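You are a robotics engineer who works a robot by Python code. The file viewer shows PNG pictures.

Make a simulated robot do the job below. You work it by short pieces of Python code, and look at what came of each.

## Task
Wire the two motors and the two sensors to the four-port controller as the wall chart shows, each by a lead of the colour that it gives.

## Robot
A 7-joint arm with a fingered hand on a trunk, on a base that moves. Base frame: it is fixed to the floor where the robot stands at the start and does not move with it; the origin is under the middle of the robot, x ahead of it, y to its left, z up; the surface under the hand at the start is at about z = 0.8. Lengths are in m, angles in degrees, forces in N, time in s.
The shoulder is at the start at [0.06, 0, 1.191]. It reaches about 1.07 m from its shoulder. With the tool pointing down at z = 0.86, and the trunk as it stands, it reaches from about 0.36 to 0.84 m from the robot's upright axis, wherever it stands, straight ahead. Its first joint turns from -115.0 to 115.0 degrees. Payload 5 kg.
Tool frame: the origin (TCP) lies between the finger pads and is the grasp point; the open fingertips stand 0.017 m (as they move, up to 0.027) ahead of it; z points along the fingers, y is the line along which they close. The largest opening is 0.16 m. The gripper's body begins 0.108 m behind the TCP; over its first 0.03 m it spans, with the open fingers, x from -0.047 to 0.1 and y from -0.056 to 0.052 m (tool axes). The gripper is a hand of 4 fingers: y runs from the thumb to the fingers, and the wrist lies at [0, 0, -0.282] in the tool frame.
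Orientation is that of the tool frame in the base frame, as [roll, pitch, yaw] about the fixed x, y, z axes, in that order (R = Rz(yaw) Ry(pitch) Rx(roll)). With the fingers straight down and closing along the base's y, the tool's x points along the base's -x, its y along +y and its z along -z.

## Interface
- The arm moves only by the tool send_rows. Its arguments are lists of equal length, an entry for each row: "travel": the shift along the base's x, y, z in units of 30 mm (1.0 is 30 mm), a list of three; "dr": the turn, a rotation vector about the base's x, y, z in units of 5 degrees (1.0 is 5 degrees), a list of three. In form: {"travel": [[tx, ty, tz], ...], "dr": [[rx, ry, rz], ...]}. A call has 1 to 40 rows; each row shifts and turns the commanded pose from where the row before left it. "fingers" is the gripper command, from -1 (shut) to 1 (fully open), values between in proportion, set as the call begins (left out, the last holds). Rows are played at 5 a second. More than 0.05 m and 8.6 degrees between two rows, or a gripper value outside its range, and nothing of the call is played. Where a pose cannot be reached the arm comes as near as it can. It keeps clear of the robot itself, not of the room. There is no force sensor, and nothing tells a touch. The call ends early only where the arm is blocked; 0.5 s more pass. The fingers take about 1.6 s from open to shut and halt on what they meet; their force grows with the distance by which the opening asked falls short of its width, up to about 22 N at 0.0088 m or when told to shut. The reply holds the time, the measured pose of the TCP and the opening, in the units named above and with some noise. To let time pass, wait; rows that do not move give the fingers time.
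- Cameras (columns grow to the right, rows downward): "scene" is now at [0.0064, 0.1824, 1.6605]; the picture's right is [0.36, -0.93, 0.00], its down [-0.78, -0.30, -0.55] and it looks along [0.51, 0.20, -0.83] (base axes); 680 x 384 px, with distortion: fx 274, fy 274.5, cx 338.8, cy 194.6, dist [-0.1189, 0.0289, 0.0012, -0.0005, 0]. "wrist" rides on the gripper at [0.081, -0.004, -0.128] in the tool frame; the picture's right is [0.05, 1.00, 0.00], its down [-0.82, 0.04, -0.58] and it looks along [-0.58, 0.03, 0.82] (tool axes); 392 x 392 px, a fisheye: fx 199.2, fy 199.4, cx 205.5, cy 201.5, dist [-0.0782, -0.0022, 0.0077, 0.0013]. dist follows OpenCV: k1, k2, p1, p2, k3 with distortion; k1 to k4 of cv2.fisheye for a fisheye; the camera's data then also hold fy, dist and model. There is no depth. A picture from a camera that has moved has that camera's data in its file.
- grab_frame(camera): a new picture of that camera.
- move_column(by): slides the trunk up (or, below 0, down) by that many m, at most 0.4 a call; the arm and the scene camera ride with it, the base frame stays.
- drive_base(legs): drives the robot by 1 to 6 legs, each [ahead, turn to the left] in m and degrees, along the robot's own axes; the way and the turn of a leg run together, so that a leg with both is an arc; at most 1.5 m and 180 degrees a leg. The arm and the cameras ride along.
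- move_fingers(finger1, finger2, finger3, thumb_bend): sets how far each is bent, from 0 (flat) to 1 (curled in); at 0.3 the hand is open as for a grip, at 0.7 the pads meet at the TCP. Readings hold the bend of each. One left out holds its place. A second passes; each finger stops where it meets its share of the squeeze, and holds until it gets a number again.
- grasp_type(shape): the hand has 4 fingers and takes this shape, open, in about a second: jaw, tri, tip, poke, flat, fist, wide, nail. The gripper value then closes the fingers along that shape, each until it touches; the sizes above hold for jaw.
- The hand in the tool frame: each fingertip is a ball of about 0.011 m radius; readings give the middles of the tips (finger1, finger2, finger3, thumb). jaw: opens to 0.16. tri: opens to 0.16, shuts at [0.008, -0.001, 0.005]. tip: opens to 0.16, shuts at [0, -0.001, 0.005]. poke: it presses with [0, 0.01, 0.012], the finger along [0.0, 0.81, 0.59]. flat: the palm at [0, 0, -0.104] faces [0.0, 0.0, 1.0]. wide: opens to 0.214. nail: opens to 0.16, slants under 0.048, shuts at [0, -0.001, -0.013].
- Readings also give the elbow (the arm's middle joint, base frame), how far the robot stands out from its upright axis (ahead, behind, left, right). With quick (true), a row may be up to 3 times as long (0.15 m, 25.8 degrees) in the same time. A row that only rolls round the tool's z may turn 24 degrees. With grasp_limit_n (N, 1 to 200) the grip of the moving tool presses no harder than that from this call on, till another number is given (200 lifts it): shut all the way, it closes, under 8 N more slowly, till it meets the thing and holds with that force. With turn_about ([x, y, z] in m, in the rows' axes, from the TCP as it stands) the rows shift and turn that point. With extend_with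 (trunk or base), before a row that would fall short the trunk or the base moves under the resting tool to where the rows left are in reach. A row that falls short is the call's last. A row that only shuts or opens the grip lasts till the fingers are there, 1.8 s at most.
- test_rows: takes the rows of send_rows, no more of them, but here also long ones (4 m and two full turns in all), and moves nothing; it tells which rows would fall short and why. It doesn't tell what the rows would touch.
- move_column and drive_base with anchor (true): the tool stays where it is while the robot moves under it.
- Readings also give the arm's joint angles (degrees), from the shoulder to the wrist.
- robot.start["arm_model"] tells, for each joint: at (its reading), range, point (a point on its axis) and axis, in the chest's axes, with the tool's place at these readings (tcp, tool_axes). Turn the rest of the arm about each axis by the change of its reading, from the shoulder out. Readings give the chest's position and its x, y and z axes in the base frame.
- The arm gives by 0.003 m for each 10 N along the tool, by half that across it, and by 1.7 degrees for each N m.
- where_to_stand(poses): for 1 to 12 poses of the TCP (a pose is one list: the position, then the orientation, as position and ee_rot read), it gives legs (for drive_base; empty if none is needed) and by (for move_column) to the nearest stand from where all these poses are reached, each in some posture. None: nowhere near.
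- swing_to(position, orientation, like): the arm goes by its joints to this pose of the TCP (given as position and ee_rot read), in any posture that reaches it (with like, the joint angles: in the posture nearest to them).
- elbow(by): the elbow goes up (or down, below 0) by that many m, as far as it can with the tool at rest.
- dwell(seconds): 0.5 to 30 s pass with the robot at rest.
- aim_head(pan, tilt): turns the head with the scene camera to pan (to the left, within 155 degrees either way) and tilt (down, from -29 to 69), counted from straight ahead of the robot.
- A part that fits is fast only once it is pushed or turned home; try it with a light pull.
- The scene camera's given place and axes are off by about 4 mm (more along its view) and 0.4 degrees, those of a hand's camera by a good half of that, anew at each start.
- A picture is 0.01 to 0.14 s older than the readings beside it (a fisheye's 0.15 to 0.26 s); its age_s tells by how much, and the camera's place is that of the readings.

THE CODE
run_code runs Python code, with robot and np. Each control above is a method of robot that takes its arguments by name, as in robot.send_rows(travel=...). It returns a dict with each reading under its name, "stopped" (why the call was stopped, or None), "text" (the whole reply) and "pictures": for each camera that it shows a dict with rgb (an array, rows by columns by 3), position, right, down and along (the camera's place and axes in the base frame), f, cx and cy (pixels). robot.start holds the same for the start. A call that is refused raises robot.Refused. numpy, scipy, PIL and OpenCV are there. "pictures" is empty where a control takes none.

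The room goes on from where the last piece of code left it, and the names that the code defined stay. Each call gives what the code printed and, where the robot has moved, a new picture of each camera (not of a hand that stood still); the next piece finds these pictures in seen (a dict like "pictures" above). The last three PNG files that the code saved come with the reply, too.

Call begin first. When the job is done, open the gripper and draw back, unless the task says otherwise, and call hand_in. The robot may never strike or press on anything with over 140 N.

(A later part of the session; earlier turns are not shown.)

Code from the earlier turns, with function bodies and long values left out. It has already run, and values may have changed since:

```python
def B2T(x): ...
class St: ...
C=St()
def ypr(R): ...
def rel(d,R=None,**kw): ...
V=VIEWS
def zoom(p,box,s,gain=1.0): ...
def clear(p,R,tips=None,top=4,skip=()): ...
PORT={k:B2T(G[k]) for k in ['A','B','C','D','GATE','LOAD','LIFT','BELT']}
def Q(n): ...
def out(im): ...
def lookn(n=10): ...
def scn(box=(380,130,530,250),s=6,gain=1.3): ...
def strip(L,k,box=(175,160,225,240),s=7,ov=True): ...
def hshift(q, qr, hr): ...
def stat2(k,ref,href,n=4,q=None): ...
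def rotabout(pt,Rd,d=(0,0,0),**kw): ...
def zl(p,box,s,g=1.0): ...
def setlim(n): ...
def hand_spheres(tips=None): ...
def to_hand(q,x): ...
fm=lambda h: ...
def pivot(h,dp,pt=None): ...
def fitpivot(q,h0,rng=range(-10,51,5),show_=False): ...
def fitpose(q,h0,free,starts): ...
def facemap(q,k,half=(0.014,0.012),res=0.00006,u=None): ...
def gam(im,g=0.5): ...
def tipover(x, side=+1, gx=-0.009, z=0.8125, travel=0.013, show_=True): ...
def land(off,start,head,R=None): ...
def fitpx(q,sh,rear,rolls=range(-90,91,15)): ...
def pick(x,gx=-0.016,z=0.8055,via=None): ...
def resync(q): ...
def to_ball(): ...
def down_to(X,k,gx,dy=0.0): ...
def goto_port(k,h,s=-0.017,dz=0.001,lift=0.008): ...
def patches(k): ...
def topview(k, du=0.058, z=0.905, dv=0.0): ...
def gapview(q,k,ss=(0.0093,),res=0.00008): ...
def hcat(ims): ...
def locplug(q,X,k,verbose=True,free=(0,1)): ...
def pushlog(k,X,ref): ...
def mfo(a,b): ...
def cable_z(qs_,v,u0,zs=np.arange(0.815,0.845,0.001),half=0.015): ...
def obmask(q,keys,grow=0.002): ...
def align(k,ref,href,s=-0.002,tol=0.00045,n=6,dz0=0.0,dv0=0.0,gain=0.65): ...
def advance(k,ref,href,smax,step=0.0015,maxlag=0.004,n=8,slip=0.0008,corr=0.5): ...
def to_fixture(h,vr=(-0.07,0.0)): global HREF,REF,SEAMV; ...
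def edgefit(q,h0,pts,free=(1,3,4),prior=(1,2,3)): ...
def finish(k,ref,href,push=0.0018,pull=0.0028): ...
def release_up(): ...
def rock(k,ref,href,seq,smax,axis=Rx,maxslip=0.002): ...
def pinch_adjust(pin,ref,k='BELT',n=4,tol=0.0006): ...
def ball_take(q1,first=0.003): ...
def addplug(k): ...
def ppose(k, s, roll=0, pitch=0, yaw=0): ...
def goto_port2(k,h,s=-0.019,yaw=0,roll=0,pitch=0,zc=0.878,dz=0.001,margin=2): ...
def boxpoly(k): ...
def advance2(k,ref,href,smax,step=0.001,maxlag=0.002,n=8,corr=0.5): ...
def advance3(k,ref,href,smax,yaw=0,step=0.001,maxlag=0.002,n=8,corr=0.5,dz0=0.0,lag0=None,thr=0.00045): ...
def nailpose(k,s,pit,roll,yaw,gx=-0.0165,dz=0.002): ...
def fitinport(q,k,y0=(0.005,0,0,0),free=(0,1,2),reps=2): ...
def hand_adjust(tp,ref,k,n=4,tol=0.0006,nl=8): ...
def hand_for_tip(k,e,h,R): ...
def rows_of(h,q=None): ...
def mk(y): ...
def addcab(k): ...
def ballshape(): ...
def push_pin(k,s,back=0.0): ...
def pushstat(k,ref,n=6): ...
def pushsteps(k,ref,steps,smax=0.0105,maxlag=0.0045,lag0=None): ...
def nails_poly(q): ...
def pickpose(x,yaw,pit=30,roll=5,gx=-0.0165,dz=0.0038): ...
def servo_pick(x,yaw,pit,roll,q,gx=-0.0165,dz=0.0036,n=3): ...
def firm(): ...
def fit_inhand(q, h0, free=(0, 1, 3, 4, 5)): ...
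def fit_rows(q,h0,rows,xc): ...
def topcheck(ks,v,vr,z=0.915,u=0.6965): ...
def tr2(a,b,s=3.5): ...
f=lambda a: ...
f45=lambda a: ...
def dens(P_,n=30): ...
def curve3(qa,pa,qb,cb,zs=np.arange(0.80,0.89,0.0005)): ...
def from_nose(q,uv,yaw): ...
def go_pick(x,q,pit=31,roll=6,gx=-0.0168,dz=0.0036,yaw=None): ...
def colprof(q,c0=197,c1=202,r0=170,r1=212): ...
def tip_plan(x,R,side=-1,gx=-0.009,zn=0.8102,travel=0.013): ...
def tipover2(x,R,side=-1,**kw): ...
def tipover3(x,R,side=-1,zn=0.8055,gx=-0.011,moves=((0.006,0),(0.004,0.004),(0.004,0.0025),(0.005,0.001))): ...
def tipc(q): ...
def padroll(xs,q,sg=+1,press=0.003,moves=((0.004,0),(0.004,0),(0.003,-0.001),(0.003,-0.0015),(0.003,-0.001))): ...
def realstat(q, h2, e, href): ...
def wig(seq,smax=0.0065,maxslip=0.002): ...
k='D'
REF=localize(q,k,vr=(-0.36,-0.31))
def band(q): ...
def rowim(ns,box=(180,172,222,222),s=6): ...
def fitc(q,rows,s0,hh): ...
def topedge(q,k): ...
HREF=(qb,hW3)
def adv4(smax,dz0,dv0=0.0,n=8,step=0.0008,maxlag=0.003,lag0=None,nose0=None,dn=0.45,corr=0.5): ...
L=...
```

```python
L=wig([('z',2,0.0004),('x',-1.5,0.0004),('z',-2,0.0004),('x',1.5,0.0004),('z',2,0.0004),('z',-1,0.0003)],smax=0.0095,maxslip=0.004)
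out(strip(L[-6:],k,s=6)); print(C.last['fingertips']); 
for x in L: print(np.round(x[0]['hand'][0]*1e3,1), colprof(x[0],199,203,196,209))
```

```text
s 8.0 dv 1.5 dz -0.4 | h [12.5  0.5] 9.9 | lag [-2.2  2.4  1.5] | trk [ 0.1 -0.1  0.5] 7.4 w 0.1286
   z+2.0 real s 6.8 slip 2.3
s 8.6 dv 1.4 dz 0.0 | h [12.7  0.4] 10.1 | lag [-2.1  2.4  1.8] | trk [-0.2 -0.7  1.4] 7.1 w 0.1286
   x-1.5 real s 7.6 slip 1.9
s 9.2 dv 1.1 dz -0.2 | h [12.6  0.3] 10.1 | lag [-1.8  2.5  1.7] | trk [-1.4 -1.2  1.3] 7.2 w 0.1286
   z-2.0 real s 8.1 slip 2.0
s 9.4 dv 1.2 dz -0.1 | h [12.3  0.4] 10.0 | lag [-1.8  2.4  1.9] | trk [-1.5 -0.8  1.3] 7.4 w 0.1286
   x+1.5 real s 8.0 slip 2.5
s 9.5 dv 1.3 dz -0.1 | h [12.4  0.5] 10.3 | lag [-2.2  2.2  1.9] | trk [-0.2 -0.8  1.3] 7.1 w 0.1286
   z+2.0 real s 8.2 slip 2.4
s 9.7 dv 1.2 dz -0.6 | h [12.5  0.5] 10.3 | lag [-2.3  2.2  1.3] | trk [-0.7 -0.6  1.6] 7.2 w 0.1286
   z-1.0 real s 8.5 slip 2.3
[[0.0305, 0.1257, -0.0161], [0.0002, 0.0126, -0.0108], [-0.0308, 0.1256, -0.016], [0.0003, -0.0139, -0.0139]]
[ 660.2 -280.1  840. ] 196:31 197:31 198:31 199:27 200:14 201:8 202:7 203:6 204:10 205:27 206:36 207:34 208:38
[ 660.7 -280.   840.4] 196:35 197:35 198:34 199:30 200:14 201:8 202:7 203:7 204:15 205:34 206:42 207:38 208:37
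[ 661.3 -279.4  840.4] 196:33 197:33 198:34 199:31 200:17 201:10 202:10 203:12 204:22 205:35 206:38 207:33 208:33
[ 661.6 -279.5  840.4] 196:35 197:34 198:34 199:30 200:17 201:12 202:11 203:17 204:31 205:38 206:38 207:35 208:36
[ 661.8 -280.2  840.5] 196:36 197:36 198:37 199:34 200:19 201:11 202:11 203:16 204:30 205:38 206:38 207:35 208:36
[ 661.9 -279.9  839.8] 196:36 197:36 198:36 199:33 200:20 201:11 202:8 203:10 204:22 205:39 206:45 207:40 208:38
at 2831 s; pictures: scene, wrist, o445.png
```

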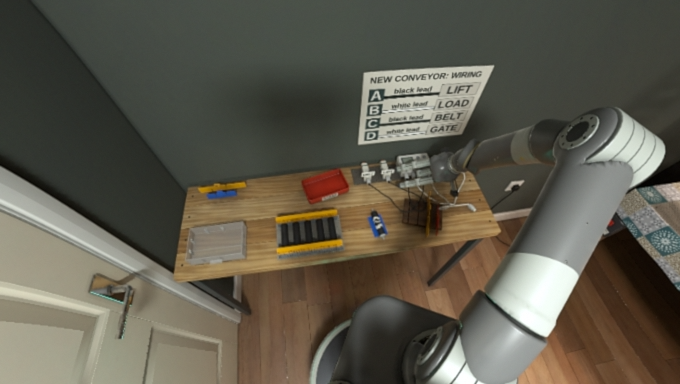

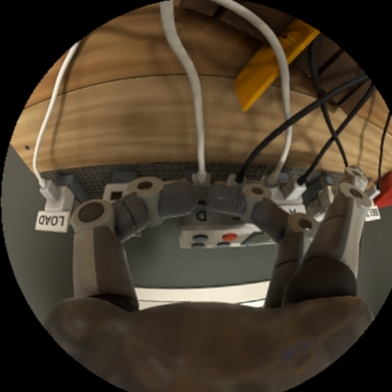

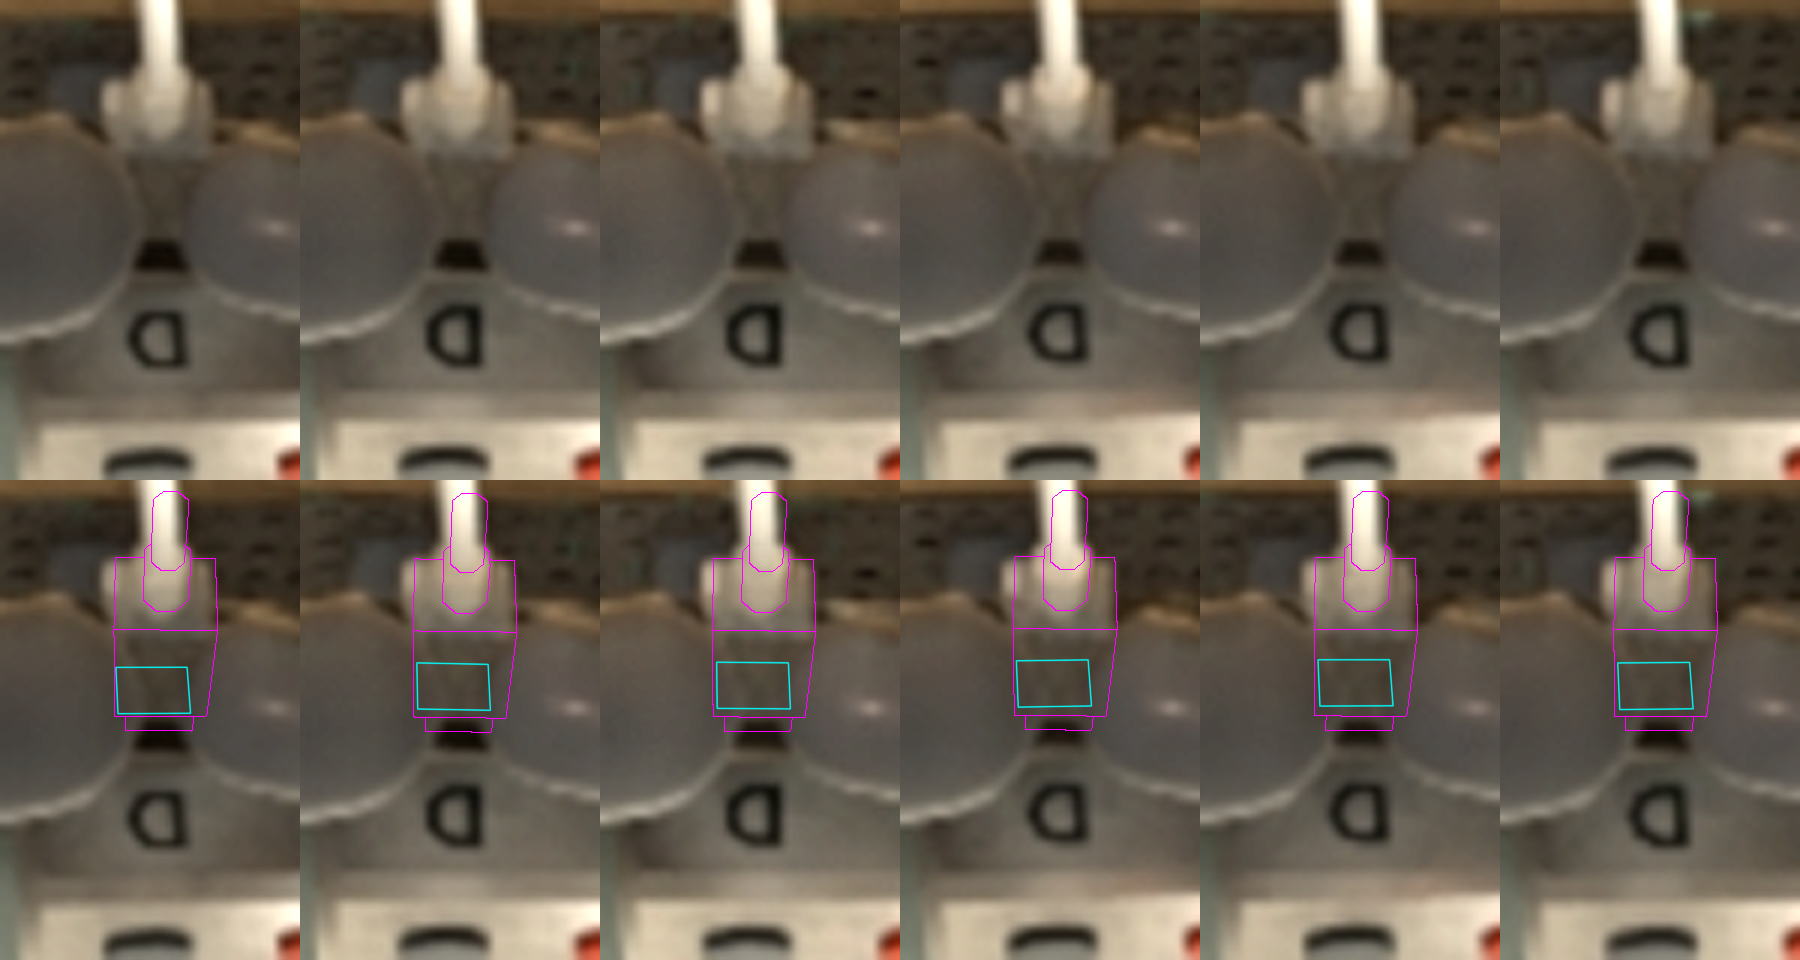

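```python
p,R=L[-1][0]['hand']; print(clear(p+[0.001,0,0],R,tips=np.array(C.last['fingertips']),top=5))
L=wig([('x',-1.5,0.0004),('z',-1.5,0.0004),('x',1.5,0.0004),('z',1.5,0.0003)],smax=0.0105,maxslip=0.004)
for x in L: print(np.round(x[0]['hand'][0]*1e3,1), colprof(x[0],199,203,196,209))
print(C.last['fingertips']); out(strip(L[-6:],k,s=6))
```

```text
[(2.2, 'f2', 'plugC'), (3.4, 'f3', 'LIFTlab'), (4.4, 'f2tip', 'plugC'), (6.7, 'f2', 'cabC'), (9.1, 'thtip', 'ctrl')]
s 9.9 dv 1.4 dz -0.3 | h [12.7  0.4] 9.9 | lag [-2.7  2.4  1.6] | trk [-0.2 -0.7  1.2] 7.0 w 0.1286
   x-1.5 real s 9.0 slip 1.8
s 9.9 dv 1.2 dz -0.6 | h [12.5  0.5] 10.2 | lag [-2.9  2.6  1.2] | trk [-0.4 -0.5  0.8] 7.2 w 0.1286
   z-1.5 real s 8.8 slip 2.2
s 10.1 dv 1.3 dz -0.2 | h [12.7  0.4] 10.0 | lag [-3.3  2.5  1.6] | trk [-0.5 -0.9  1. ] 7.5 w 0.1287
   x+1.5 real s 9.1 slip 1.9
s 10.0 dv 1.4 dz -0.2 | h [12.5  0.4] 10.1 | lag [-3.5  2.5  1.7] | trk [-0.6 -1.5  1.3] 7.2 w 0.1287
   z+1.5 real s 8.8 slip 2.2
[ 661.9 -279.7  840.2] 196:33 197:34 198:33 199:30 200:17 201:11 202:11 203:14 204:25 205:35 206:37 207:35 208:36
[ 662.  -279.1  839.9] 196:31 197:31 198:30 199:27 200:17 201:12 202:10 203:11 204:21 205:35 206:40 207:35 208:33
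[ 662.  -279.3  840.2] 196:34 197:33 198:33 199:29 200:17 201:11 202:11 203:17 204:31 205:40 206:40 207:35 208:35
[ 662.1 -279.6  840.3] 196:35 197:35 198:35 199:31 200:18 201:11 202:11 203:16 204:29 205:37 206:38 207:35 208:36
[[0.0305, 0.1257, -0.0161], [0.0002, 0.0126, -0.0108], [-0.0308, 0.1256, -0.016], [0.0001, -0.0138, -0.0145]]
at 2835 s; pictures: scene, wrist, o446.png
```

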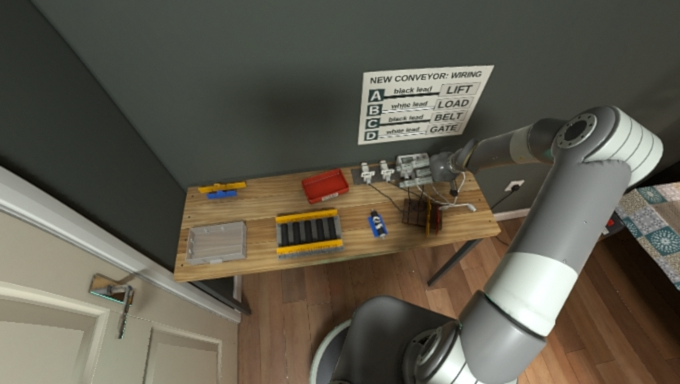

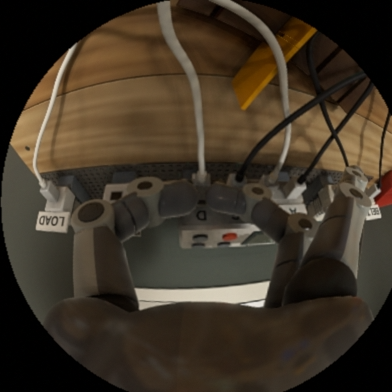

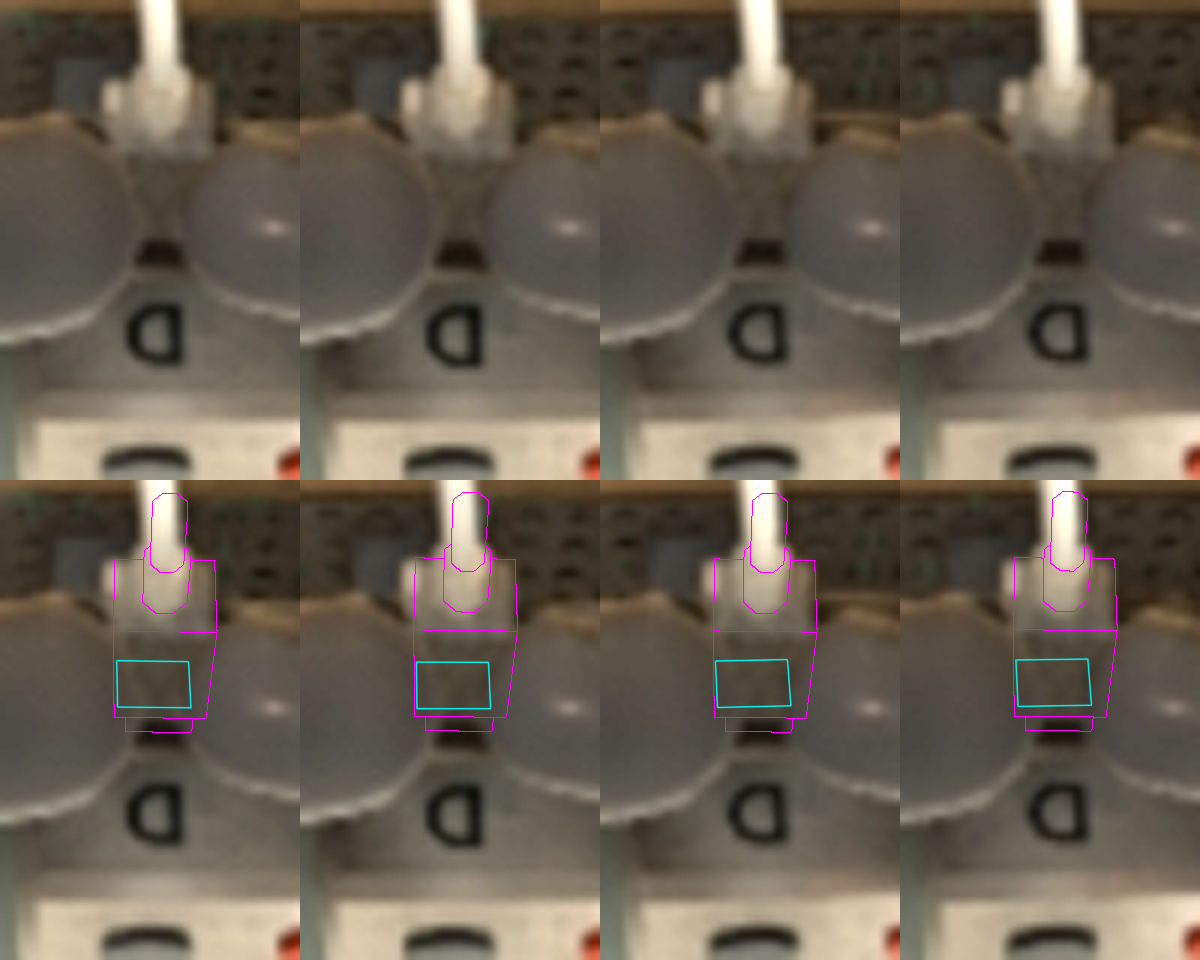

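```python
Lp=[]
for d in (0.003,0.002,0.0015,0.001,0.001):
    rel([-d,0,0],step=0.002,verbose=False); Lp.append(stat2(k,REF,HREF)); x=Lp[-1]
    print('   ',np.round(x[0]['hand'][0]*1e3,1), colprof(x[0],199,203,197,208))
    if x[0]['hand'][0][0]<0.6605: break
out(strip(Lp,k,s=6))
```

```text
s 9.9 dv 1.4 dz -0.4 | h [12.5  0.5] 10.3 | lag [-0.7  2.6  1.6] | trk [-0.6 -0.7  1.3] 7.2 w 0.1287
    [ 662.  -279.6  840.1] 197:34 198:34 199:29 200:17 201:11 202:11 203:14 204:26 205:37 206:39 207:35
s 10.0 dv 1.3 dz -0.5 | h [12.8  0.4] 10.3 | lag [1.2 2.5 1.2] | trk [-0.5 -0.8  1.1] 7.2 w 0.1287
    [ 661.9 -279.6  839.7] 197:30 198:30 199:27 200:18 201:12 202:10 203:11 204:20 205:36 206:42 207:36
s 9.6 dv 1.4 dz -0.3 | h [12.5  0.4] 10.4 | lag [2.5 2.5 1.5] | trk [-0.5 -0.7  1.2] 7.3 w 0.1287
    [ 661.7 -279.6  840.1] 197:31 198:31 199:28 200:15 201:9 202:8 203:11 204:24 205:35 206:39 207:35
s 9.5 dv 1.3 dz -0.3 | h [12.6  0.4] 10.3 | lag [3.3 2.5 1.5] | trk [-1.   0.6  1.5] 7.3 w 0.1287
    [ 661.5 -279.6  840. ] 197:31 198:31 199:28 200:14 201:8 202:8 203:10 204:18 205:31 206:37 207:36
s 8.1 dv 1.4 dz -0.5 | h [12.3  0.5] 10.5 | lag [3.3 2.6 1.5] | trk [-0.9 -0.2  0.5] 7.5 w 0.1287
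    [ 660.5 -279.6  840. ] 197:29 198:29 199:27 200:17 201:10 202:7 203:6 204:11 205:28 206:36 207:32
at 2840 s; pictures: scene, wrist, o447.png
```

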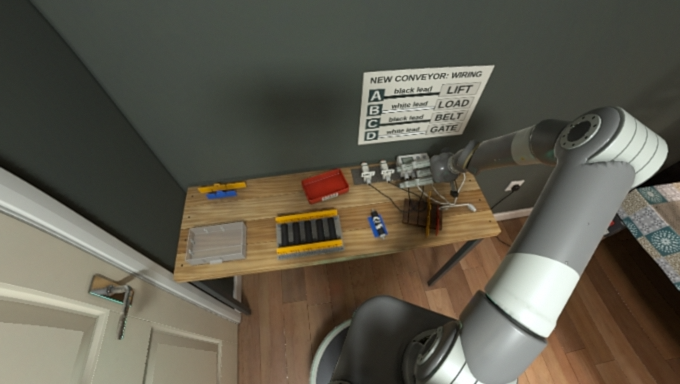

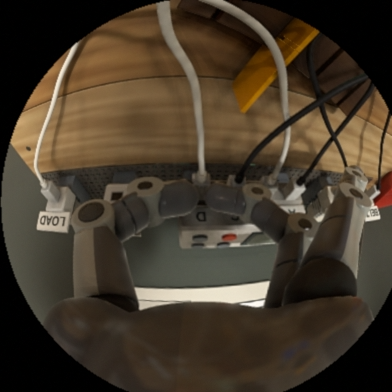

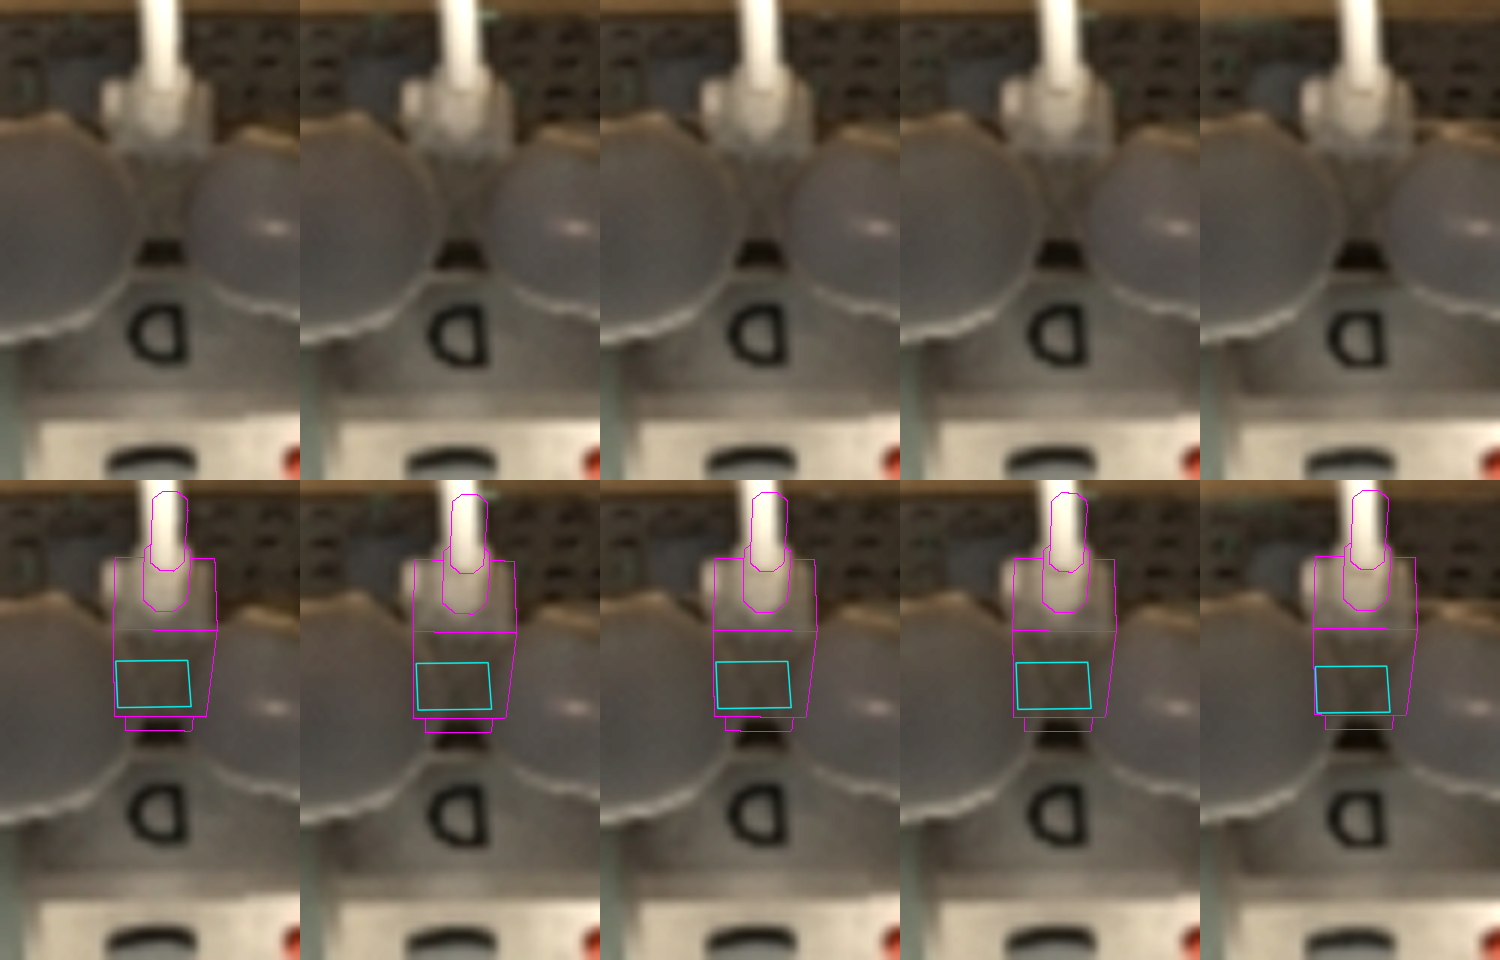

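```python
names=list(V)
for kk in ['A','LIFT','B','LOAD','C','BELT','D']:
    o=[]
    for n in names:
        try: qq=Q(n)
        except: continue
        p=qq['hand'][0]
        if 'cmd' in qq and p[0]>0.640 and p[2]<0.85 and abs(p[1]-PORT[kk][1])<0.012:
            o.append((n[1:],round(p[0]*1e3,1),round((p[0]-B2T(qq['cmd'][0])[0])*1e3,1)))
    print(kk,len(o),' '.join('%s:%s/%s'%a for a in o[-45:]))
```

```text
A 48 270:647.3/-2.4 271:649.2/-2.1 272:650.8/-2.1 273:651.5/-3.0 274:652.6/-3.5 275:652.9/-4.8 276:653.2/-6.1 277:655.3/-5.6 278:655.4/-6.9 279:657.1/-6.6 280:663.9/-1.2 281:651.7/-1.5 287:641.6/1.5 288:641.6/0.7 289:643.2/0.8 290:643.7/-0.2 291:645.4/0.0 292:645.9/-1.1 293:646.5/-1.9 294:647.0/-2.9 295:651.5/0.1 296:651.4/-1.5 297:650.0/0.1 298:658.5/1.2 299:657.0/0.4 300:656.8/0.2 301:656.9/-0.0 302:656.8/1.3 303:655.9/1.8 304:653.4/0.7 305:651.8/0.5 306:649.6/-0.3 307:650.1/0.2 308:657.7/0.2 309:657.6/0.4 310:657.6/0.4 311:657.6/0.4 312:657.8/1.6 313:657.7/2.5 314:656.8/2.5 315:656.8/3.5 316:657.5/0.3 317:657.9/-1.0 318:656.8/-3.7 319:659.2/-2.9
LIFT 34 372:645.0/1.2 373:645.0/1.2 374:649.4/0.1 375:654.5/0.5 376:657.0/0.4 377:657.1/-1.3 378:662.4/0.9 379:662.4/0.9 380:650.0/0.6 418:646.2/1.0 419:647.4/-0.0 420:647.4/-0.1 421:648.5/-0.4 422:650.2/-0.2 423:651.0/-0.9 424:652.2/-1.2 425:652.8/-2.1 426:653.0/-3.5 427:655.8/-0.6 428:655.0/-1.9 429:655.2/-2.7 430:655.7/-2.3 431:654.8/-4.1 432:655.7/-4.3 433:657.9/-3.0 434:659.4/-2.6 435:659.4/-3.5 436:659.5/-3.5 437:660.4/-3.4 438:659.5/-5.2 439:659.5/-1.3 440:659.2/1.2 441:659.4/-1.3 442:661.5/0.8
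B 131 685:656.5/-1.1 686:656.5/-2.1 687:656.5/-3.1 688:655.5/-4.1 689:657.2/-2.3 690:657.4/-2.1 691:657.7/-1.8 692:657.6/-1.9 693:658.0/-1.6 694:658.3/-2.7 695:657.5/-3.6 696:658.9/-2.7 697:659.5/-2.0 698:658.7/-3.4 699:658.9/-3.2 700:659.9/-2.2 701:659.8/-0.7 702:658.9/-1.7 711:640.8/1.3 712:641.7/0.7 713:641.7/-0.8 714:642.9/-1.1 715:643.8/-1.6 716:643.4/-2.0 717:645.8/0.3 718:641.3/0.8 721:641.8/2.6 722:640.2/1.6 726:641.6/0.6 727:643.0/0.5 728:643.8/-0.2 729:644.4/-1.1 730:644.5/-1.0 731:644.5/-1.0 732:644.8/-1.9 733:646.2/-1.8 734:646.3/-1.6 735:646.8/-2.3 736:647.3/-3.0 737:647.7/-3.8 738:649.0/-3.7 739:648.6/-5.3 740:648.0/-0.4 741:647.6/2.1 742:646.4/-0.1
LOAD 34 773:646.7/-0.5 774:648.6/-1.6 775:650.8/-1.1 776:650.1/-1.7 777:650.3/-1.6 778:650.3/-1.6 779:651.8/-1.1 780:652.4/-1.5 781:653.4/-1.4 782:653.8/-2.1 783:653.8/-3.0 784:653.3/-4.6 785:653.4/-5.4 786:653.5/-4.9 787:657.6/-0.7 788:658.7/0.4 789:657.6/-0.8 790:658.9/0.0 791:658.2/-1.2 792:658.4/-0.9 793:657.8/-1.6 794:657.8/-2.5 795:657.9/-3.4 796:658.7/-3.7 797:658.9/-4.4 798:659.8/-4.5 799:661.0/-4.3 800:662.6/-3.8 801:663.2/-4.2 802:664.5/-3.8 803:664.6/-4.7 804:664.4/-0.2 805:663.3/1.8 806:664.1/0.5
C 182 910:657.3/-2.8 911:657.4/-3.7 912:655.7/-5.1 913:656.1/-4.7 914:656.1/-4.8 915:656.3/-4.5 916:656.3/-4.5 917:656.9/-3.9 918:657.2/-3.6 919:657.2/-3.6 920:657.5/-3.4 921:657.3/-3.5 922:657.7/-3.1 923:657.7/-3.6 924:657.7/-3.6 925:657.6/-3.7 926:657.3/-4.0 927:657.3/-4.0 928:657.4/-3.9 929:658.2/-3.2 930:657.0/-4.3 931:657.2/-4.1 932:657.2/-4.1 933:657.3/-5.0 934:657.3/-6.0 935:658.9/-5.4 936:658.9/-6.4 937:658.9/-3.4 938:660.1/-2.3 939:660.1/-2.3 940:660.1/-3.3 941:659.6/-4.7 942:659.2/-6.1 943:662.4/-3.9 944:662.4/-3.9 945:662.5/-4.9 946:662.6/-5.7 947:662.7/-6.6 948:662.7/-2.6 949:662.5/-2.9 950:662.6/-3.8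 951:662.6/-4.7 952:662.4/-6.0 953:662.5/-6.8 954:663.0/-1.3
BELT 220 1029:661.7/-0.5 1030:661.4/-0.8 1031:661.4/-0.8 1032:661.5/-1.2 1033:661.8/-1.4 1034:662.7/-0.8 1035:662.9/-0.9 1036:663.3/-0.8 1037:662.8/-1.3 1038:663.4/-0.1 1039:664.1/0.5 1040:664.2/-0.1 1041:664.2/-0.7 1042:664.2/-1.4 1043:664.3/-2.0 1044:664.5/-2.6 1045:666.2/-1.6 1046:666.8/-1.0 1047:665.9/-2.2 1048:666.4/-2.0 1049:667.4/-1.3 1050:667.5/-1.5 1051:667.5/-1.5 1052:667.4/-1.8 1053:667.4/-1.9 1054:667.5/-2.2 1055:667.5/-2.5 1056:666.8/-3.5 1057:666.9/-3.7 1058:666.9/-3.7 1059:668.2/-2.7 1060:668.3/-2.9 1061:668.7/-2.7 1062:668.5/-3.2 1063:668.7/-3.3 1064:669.8/-2.2 1065:670.4/-2.3 1066:670.6/-2.7 1067:670.9/-2.9 1068:670.5/-3.7 1069:670.6/-4.0 1070:670.7/-4.3 1071:670.8/-4.7 1072:670.8/-5.1 1073:670.9/0.0
D 82 1140:651.0/2.1 1141:652.6/2.9 1142:652.6/2.1 1143:652.4/1.1 1144:652.8/0.7 1145:652.6/-0.3 1146:652.6/-1.0 1147:654.6/0.1 1148:654.8/-0.5 1149:654.8/-0.5 1150:654.8/-1.1 1151:655.7/-0.8 1152:655.1/-1.6 1153:655.4/-1.7 1154:656.5/-0.9 1155:657.3/-0.4 1156:656.6/-1.3 1157:657.7/-0.6 1158:658.6/0.1 1159:658.4/-0.4 1160:658.3/-0.7 1161:659.6/0.2 1162:659.5/-0.2 1163:659.5/-0.5 1164:658.9/-1.4 1165:659.1/-1.5 1166:659.9/-1.2 1167:660.2/-1.1 1168:660.8/-0.8 1169:660.8/-1.0 1170:660.1/-2.3 1171:660.9/-1.9 1172:662.7/-0.3 1173:663.2/-0.3 1174:662.0/-2.0 1175:662.6/-1.6 1176:662.1/-2.5 1177:662.5/-2.4 1178:662.5/-2.8 1179:662.8/-2.9 1180:662.6/-0.1 1181:662.4/1.7 1182:662.2/3.1 1183:662.4/4.3 1184:661.4/4.2
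at 2840 s; pictures: none, as the robot has not moved
```

```python
rel([0.0045,0,0],step=0.002,verbose=False); stat2(k,REF,HREF)
L=wig([('x',1.5,0.001),('z',1,0.0008),('x',-1.5,0.0006),('z',-2,0.0005),('x',1.5,0.0005),('z',2,0.0005),('x',-1.5,0.0005)],smax=0.0115,maxslip=0.004)
for x in L: print(np.round(x[0]['hand'][0]*1e3,1), colprof(x[0],199,203,196,209))
p,R=L[-1][0]['hand']; print(ypr(R),clear(p+[0.001,0,0],R,tips=np.array(C.last['fingertips']),top=5))
print(C.last['fingertips']); out(strip(L[-6:],k,s=6))
```

```text
s 8.1 dv 1.3 dz -0.8 | h [12.1  0.6] 10.4 | lag [-1.   2.3  1.3] | trk [-0.6 -0.7  0.5] 7.4 w 0.1286
s 8.4 dv 1.3 dz -0.4 | h [12.3  0.6] 9.8 | lag [-1.9  2.2  1.6] | trk [-0.9 -0.3  0.5] 7.0 w 0.1286
   x+1.5 real s 7.1 slip 2.5
s 8.3 dv 1.6 dz -0.6 | h [12.1  0.8] 10.0 | lag [-2.7  2.2  1.6] | trk [-1.  -1.1  1.2] 7.0 w 0.1286
   z+1.0 real s 6.7 slip 2.9
s 9.3 dv 1.5 dz -0.4 | h [12.2  0.7] 10.4 | lag [-2.4  2.2  1.5] | trk [-0.8 -0.3  0.9] 6.9 w 0.1286
   x-1.5 real s 7.9 slip 2.7
s 9.5 dv 1.4 dz -0.2 | h [12.2  0.6] 10.4 | lag [-2.6  2.4  1.9] | trk [-0.2 -0.5  2.2] 7.3 w 0.1286
   z-2.0 real s 8.0 slip 2.8
s 9.8 dv 1.6 dz -0.1 | h [12.3  0.8] 10.4 | lag [-2.9  2.5  2. ] | trk [ 0.3 -0.5  1.5] 7.4 w 0.1284
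   x+1.5 real s 8.5 slip 2.5
s 9.9 dv 2.0 dz -0.1 | h [12.6  0.9] 10.4 | lag [-3.6  2.4  1.7] | trk [-0.3 -0.2  1.2] 6.9 w 0.1284
   z+2.0 real s 8.8 slip 2.1
s 10.3 dv 2.0 dz -0.4 | h [12.7  0.9] 10.8 | lag [-3.8  2.5  1.3] | trk [-0.3 -0.1  1.3] 6.9 w 0.1284
   x-1.5 real s 9.3 slip 1.9
[ 660.7 -280.   840. ] 196:33 197:33 198:34 199:32 200:19 201:12 202:10 203:9 204:15 205:35 206:44 207:40 208:39
[ 660.9 -280.3  840. ] 196:35 197:34 198:35 199:33 200:23 201:21 202:22 203:21 204:25 205:40 206:46 207:41 208:39
[ 661.8 -280.3  840.1] 196:33 197:33 198:33 199:30 200:17 201:11 202:11 203:14 204:26 205:35 206:38 207:34 208:35
[ 661.9 -279.5  840.4] 196:33 197:32 198:31 199:27 200:19 201:15 202:15 203:21 204:36 205:40 206:36 207:32 208:33
[ 662.1 -279.5  840.4] 196:36 197:36 198:36 199:32 200:19 201:13 202:12 203:22 204:41 205:44 206:40 207:35 208:37
[ 662.1 -280.   840.2] 196:38 197:37 198:37 199:35 200:25 201:21 202:20 203:24 204:36 205:41 206:40 207:37 208:38
[ 662.4 -279.9  839.9] 196:35 197:35 198:35 199:32 200:20 201:14 202:13 203:16 204:29 205:40 206:41 207:35 208:36
[ 3.6801 28.1142  4.8862] [(1.4, 'f2', 'plugC'), (3.2, 'f2tip', 'plugC'), (3.4, 'f3', 'LIFTlab'), (5.8, 'f2', 'cabC'), (8.5, 'f2tip', 'cabC')]
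[[0.0305, 0.1257, -0.0161], [0.0001, 0.0137, -0.01], [-0.0308, 0.1256, -0.016], [0.0001, -0.0138, -0.0145]]
at 2848 s; pictures: scene, wrist, o448.png
```

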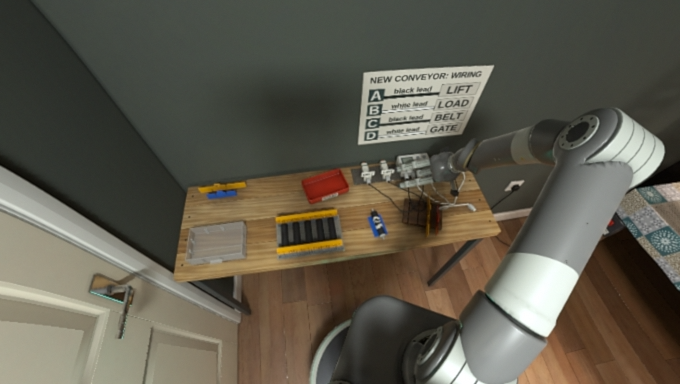

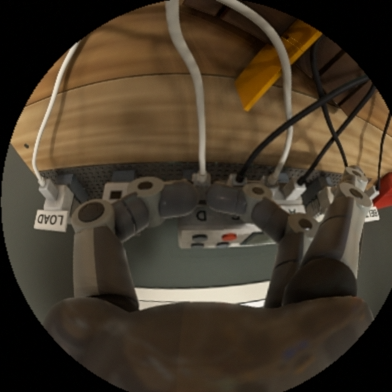

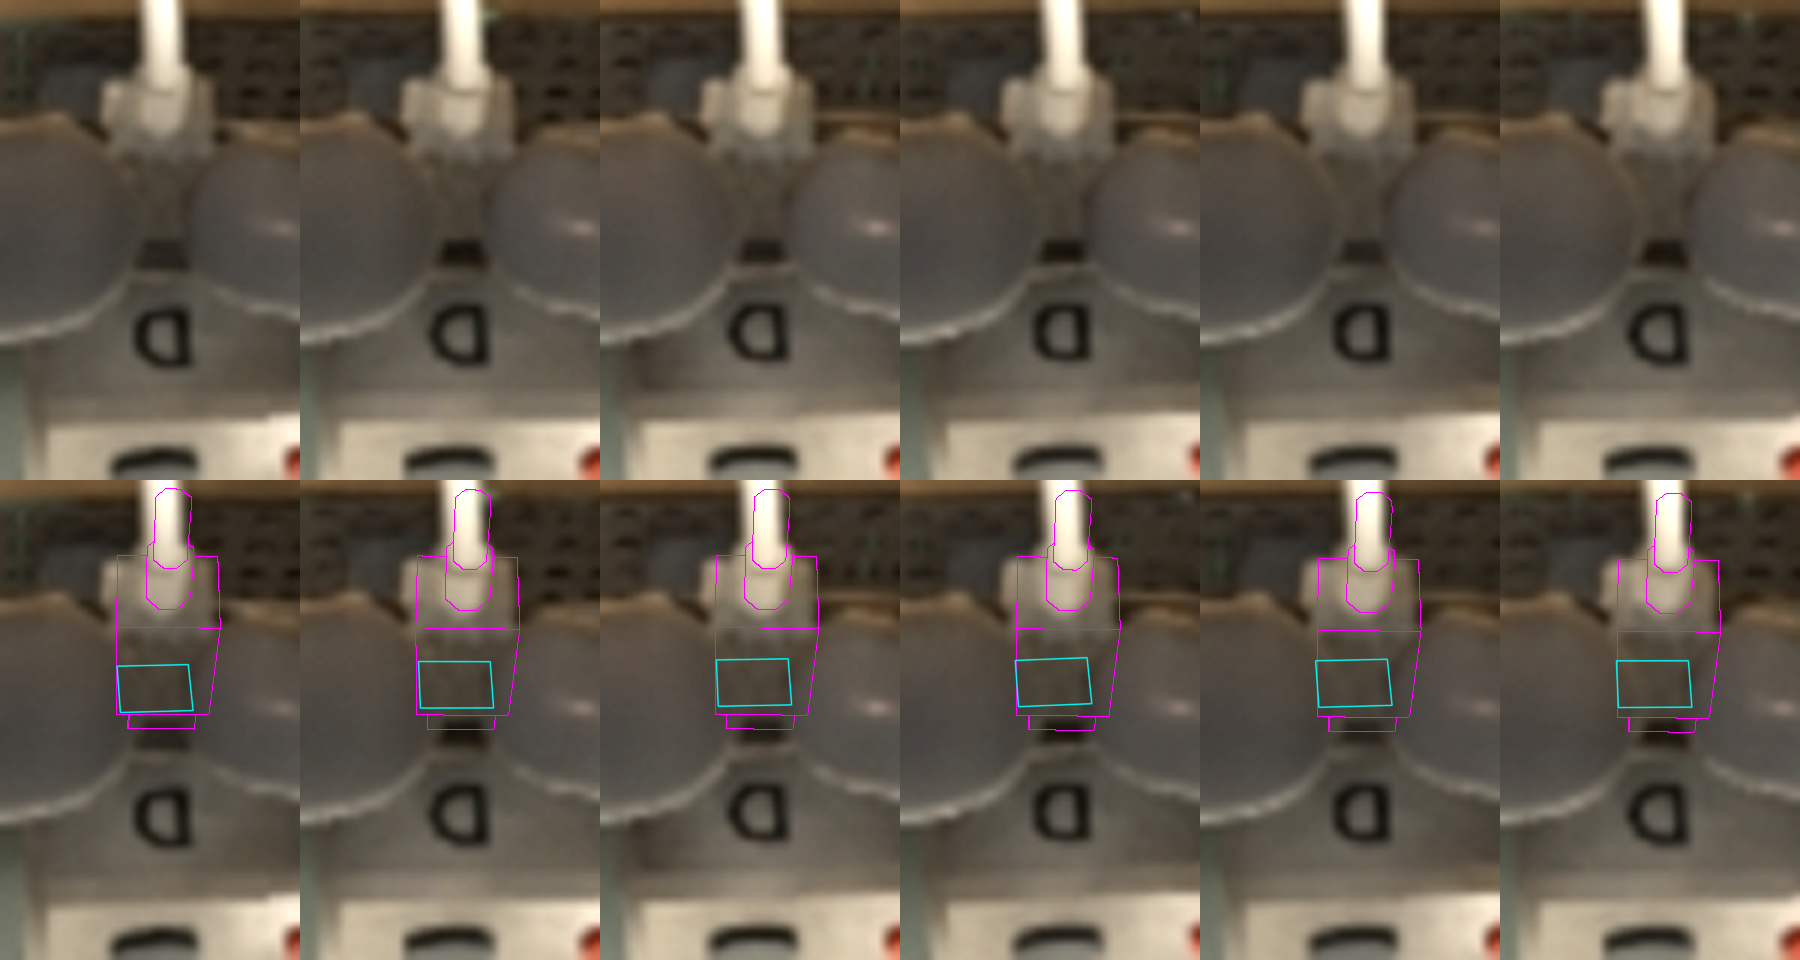

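```python
L=wig([('x',1.5,0.0005),('v',0.5,0.0005),('z',-1.5,0.0005),('h',0.5,0.0004)],smax=0.0125,maxslip=0.004)
for x in L: print(np.round(x[0]['hand'][0]*1e3,1), colprof(x[0],199,203,196,209))
print(C.last['fingertips']); out(strip(L[-6:],k,s=6))
```

```text
s 10.0 dv 2.3 dz -0.2 | h [12.2  1.2] 10.8 | lag [-4.1  2.5  1.9] | trk [-0.3  0.2  2.1] 7.0 w 0.1283
   x+1.5 real s 8.5 slip 2.8
s 10.0 dv 2.4 dz -0.3 | h [12.2  1.2] 10.7 | lag [-4.6  2.   1.8] | trk [-0.4  0.3  2.1] 6.9 w 0.1282
   v+0.5 real s 8.5 slip 2.8
s 10.2 dv 2.4 dz -0.4 | h [12.2  1.3] 10.8 | lag [-4.9  2.   1.7] | trk [-0.9 -0.1  1.7] 7.1 w 0.1282
   z-1.5 real s 8.8 slip 2.7
s 10.2 dv 2.4 dz -0.3 | h [12.3  1.3] 10.7 | lag [-5.4  2.   1.3] | trk [-0.9 -0.1  1.8] 7.1 w 0.1282
   h+0.5 real s 8.8 slip 2.6
[ 662.5 -279.9  840.4] 196:39 197:38 198:37 199:33 200:24 201:19 202:18 203:27 204:45 205:40 206:34 207:33 208:35
[ 662.6 -279.9  840.2] 196:38 197:37 198:36 199:33 200:24 201:18 202:17 203:26 204:45 205:43 206:37 207:35 208:36
[ 662.6 -279.6  840.2] 196:37 197:37 198:36 199:33 200:20 201:14 202:12 203:20 204:39 205:41 206:38 207:36 208:36
[ 662.6 -279.6  840.3] 196:37 197:36 198:36 199:32 200:20 201:14 202:12 203:20 204:37 205:40 206:37 207:35 208:36
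[[0.0305, 0.1257, -0.0161], [0.0001, 0.0137, -0.01], [-0.0308, 0.1256, -0.016], [0.0001, -0.0138, -0.0145]]
at 2852 s; pictures: scene, wrist, o449.png
```

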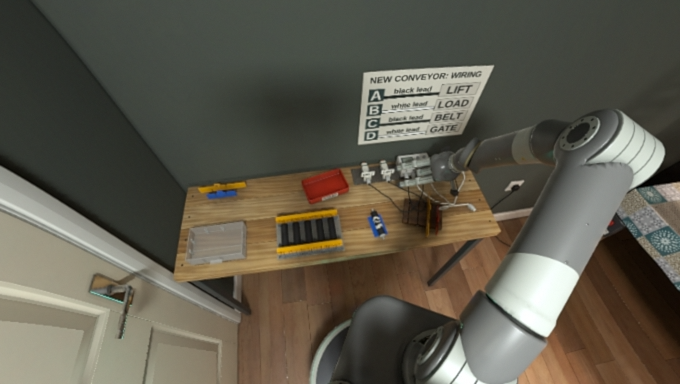

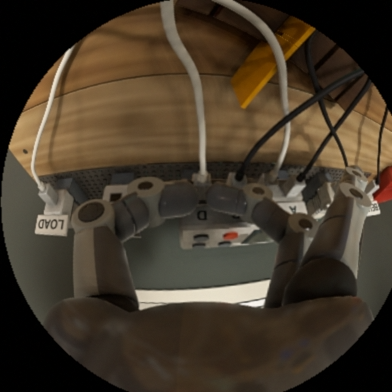

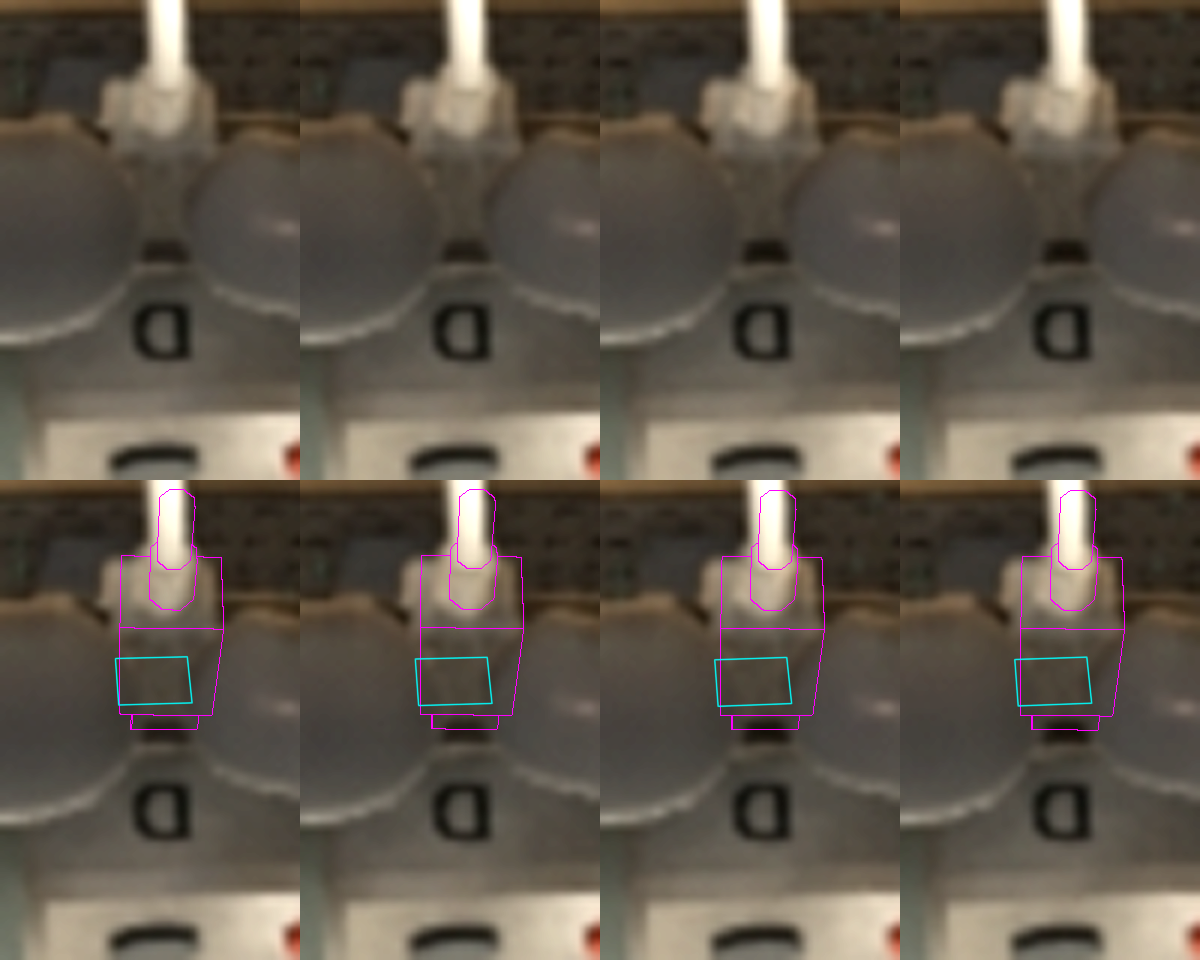

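```python
Lp=[]
for d in (0.004,0.003,0.0015,0.0008,0.0008,0.0008):
    rel([-d,0,0],step=0.002,verbose=False); Lp.append(stat2(k,REF,HREF)); x=Lp[-1]
    print('   ',np.round(x[0]['hand'][0]*1e3,1), colprof(x[0],199,203,197,208))
    if x[0]['hand'][0][0]<0.6612: break
out(strip(Lp,k,s=6)); print(C.last['fingertips'])
```

```text
s 10.4 dv 2.3 dz 0.0 | h [12.5  1.3] 11.1 | lag [-1.4  2.   1.5] | trk [-0.9 -0.2  1.7] 7.1 w 0.1282
    [ 662.6 -279.6  840.4] 197:38 198:36 199:32 200:21 201:14 202:12 203:21 204:37 205:36 206:33 207:36
s 9.6 dv 2.3 dz -0.4 | h [12.1  1.2] 10.9 | lag [1.2 2.  1.1] | trk [-0.8 -0.7  1.9] 7.1 w 0.1282
    [ 662.2 -279.7  840.1] 197:36 198:35 199:32 200:19 201:13 202:12 203:17 204:32 205:42 206:41 207:35
s 9.4 dv 1.9 dz -0.1 | h [12.1  1.1] 10.6 | lag [2.4 2.  1.4] | trk [-0.6 -0.5  1.5] 7.4 w 0.1282
    [ 661.9 -279.6  840.4] 197:35 198:34 199:31 200:21 201:13 202:12 203:18 204:36 205:44 206:42 207:35
s 9.4 dv 2.1 dz -0.7 | h [12.1  1.2] 10.8 | lag [3.2 2.  0.8] | trk [-0.4 -1.   1.2] 7.0 w 0.1282
    [ 661.9 -279.7  839.8] 197:35 198:35 199:33 200:25 201:18 202:15 203:16 204:22 205:33 206:39 207:38
s 9.3 dv 2.1 dz -0.5 | h [12.1  1.1] 11.1 | lag [3.9 2.1 1. ] | trk [-0.4 -1.   1.2] 7.1 w 0.1282
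    [ 661.8 -279.5  840. ] 197:34 198:35 199:33 200:22 201:15 202:15 203:16 204:26 205:40 206:44 207:39
s 5.7 dv 1.1 dz -0.0 | h [13.3 -0.1] 12.5 | lag [0.1 2.4 1.2] | trk [ 0.5 -0.6  0.4] 7.0 w 0.1237
    [ 657.1 -279.2  840.1] 197:34 198:35 199:34 200:31 201:23 202:19 203:21 204:21 205:21 206:33 207:48
[[0.0305, 0.1257, -0.0161], [0.0006, 0.0081, -0.0131], [-0.0308, 0.1256, -0.016], [-0.0004, -0.0096, -0.0172]]
at 2858 s; pictures: scene, wrist, o450.png
```

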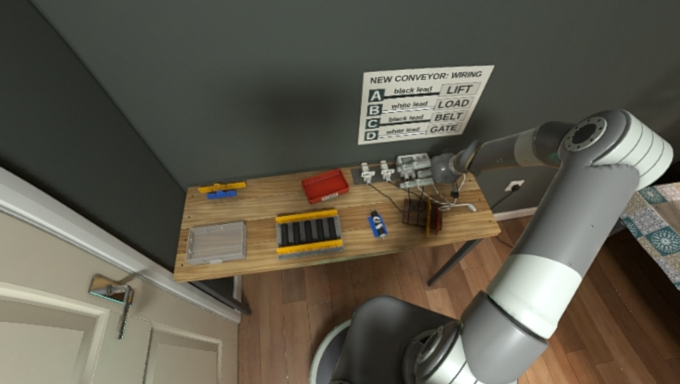

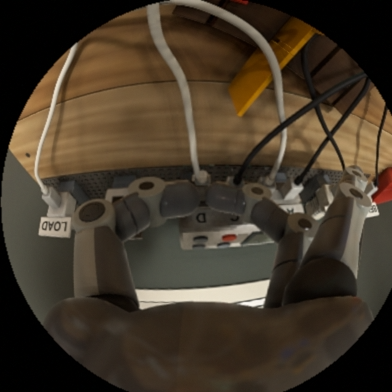

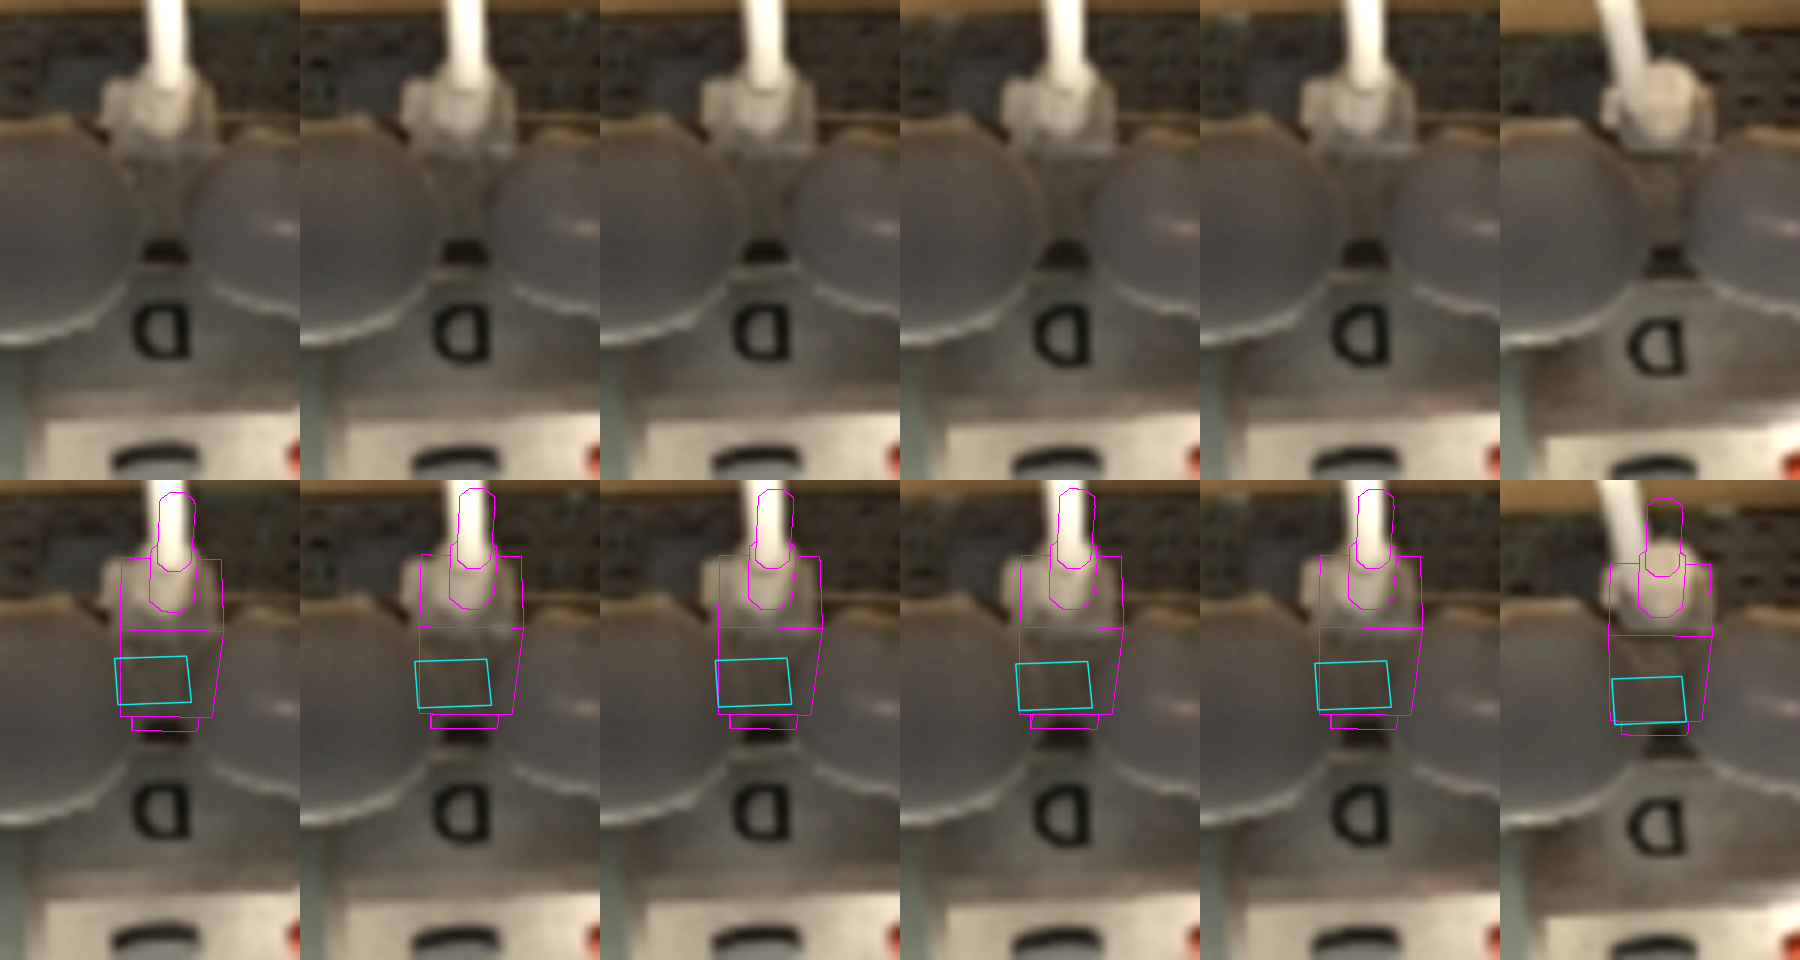

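```python
q=lookn(10); out(hcat([zoom(Lp[-2][0],(165,140,235,225),10,1.8),zoom(q,(165,140,235,225),10,1.8)])); print(C.last['fingertips'],C.last['grip_width'])
```

```text
[[0.0305, 0.1257, -0.0161], [0.0006, 0.0081, -0.0131], [-0.0308, 0.1256, -0.016], [-0.0004, -0.0096, -0.0172]] 0.1239
at 2859 s; pictures: scene, wrist, o451.png
```

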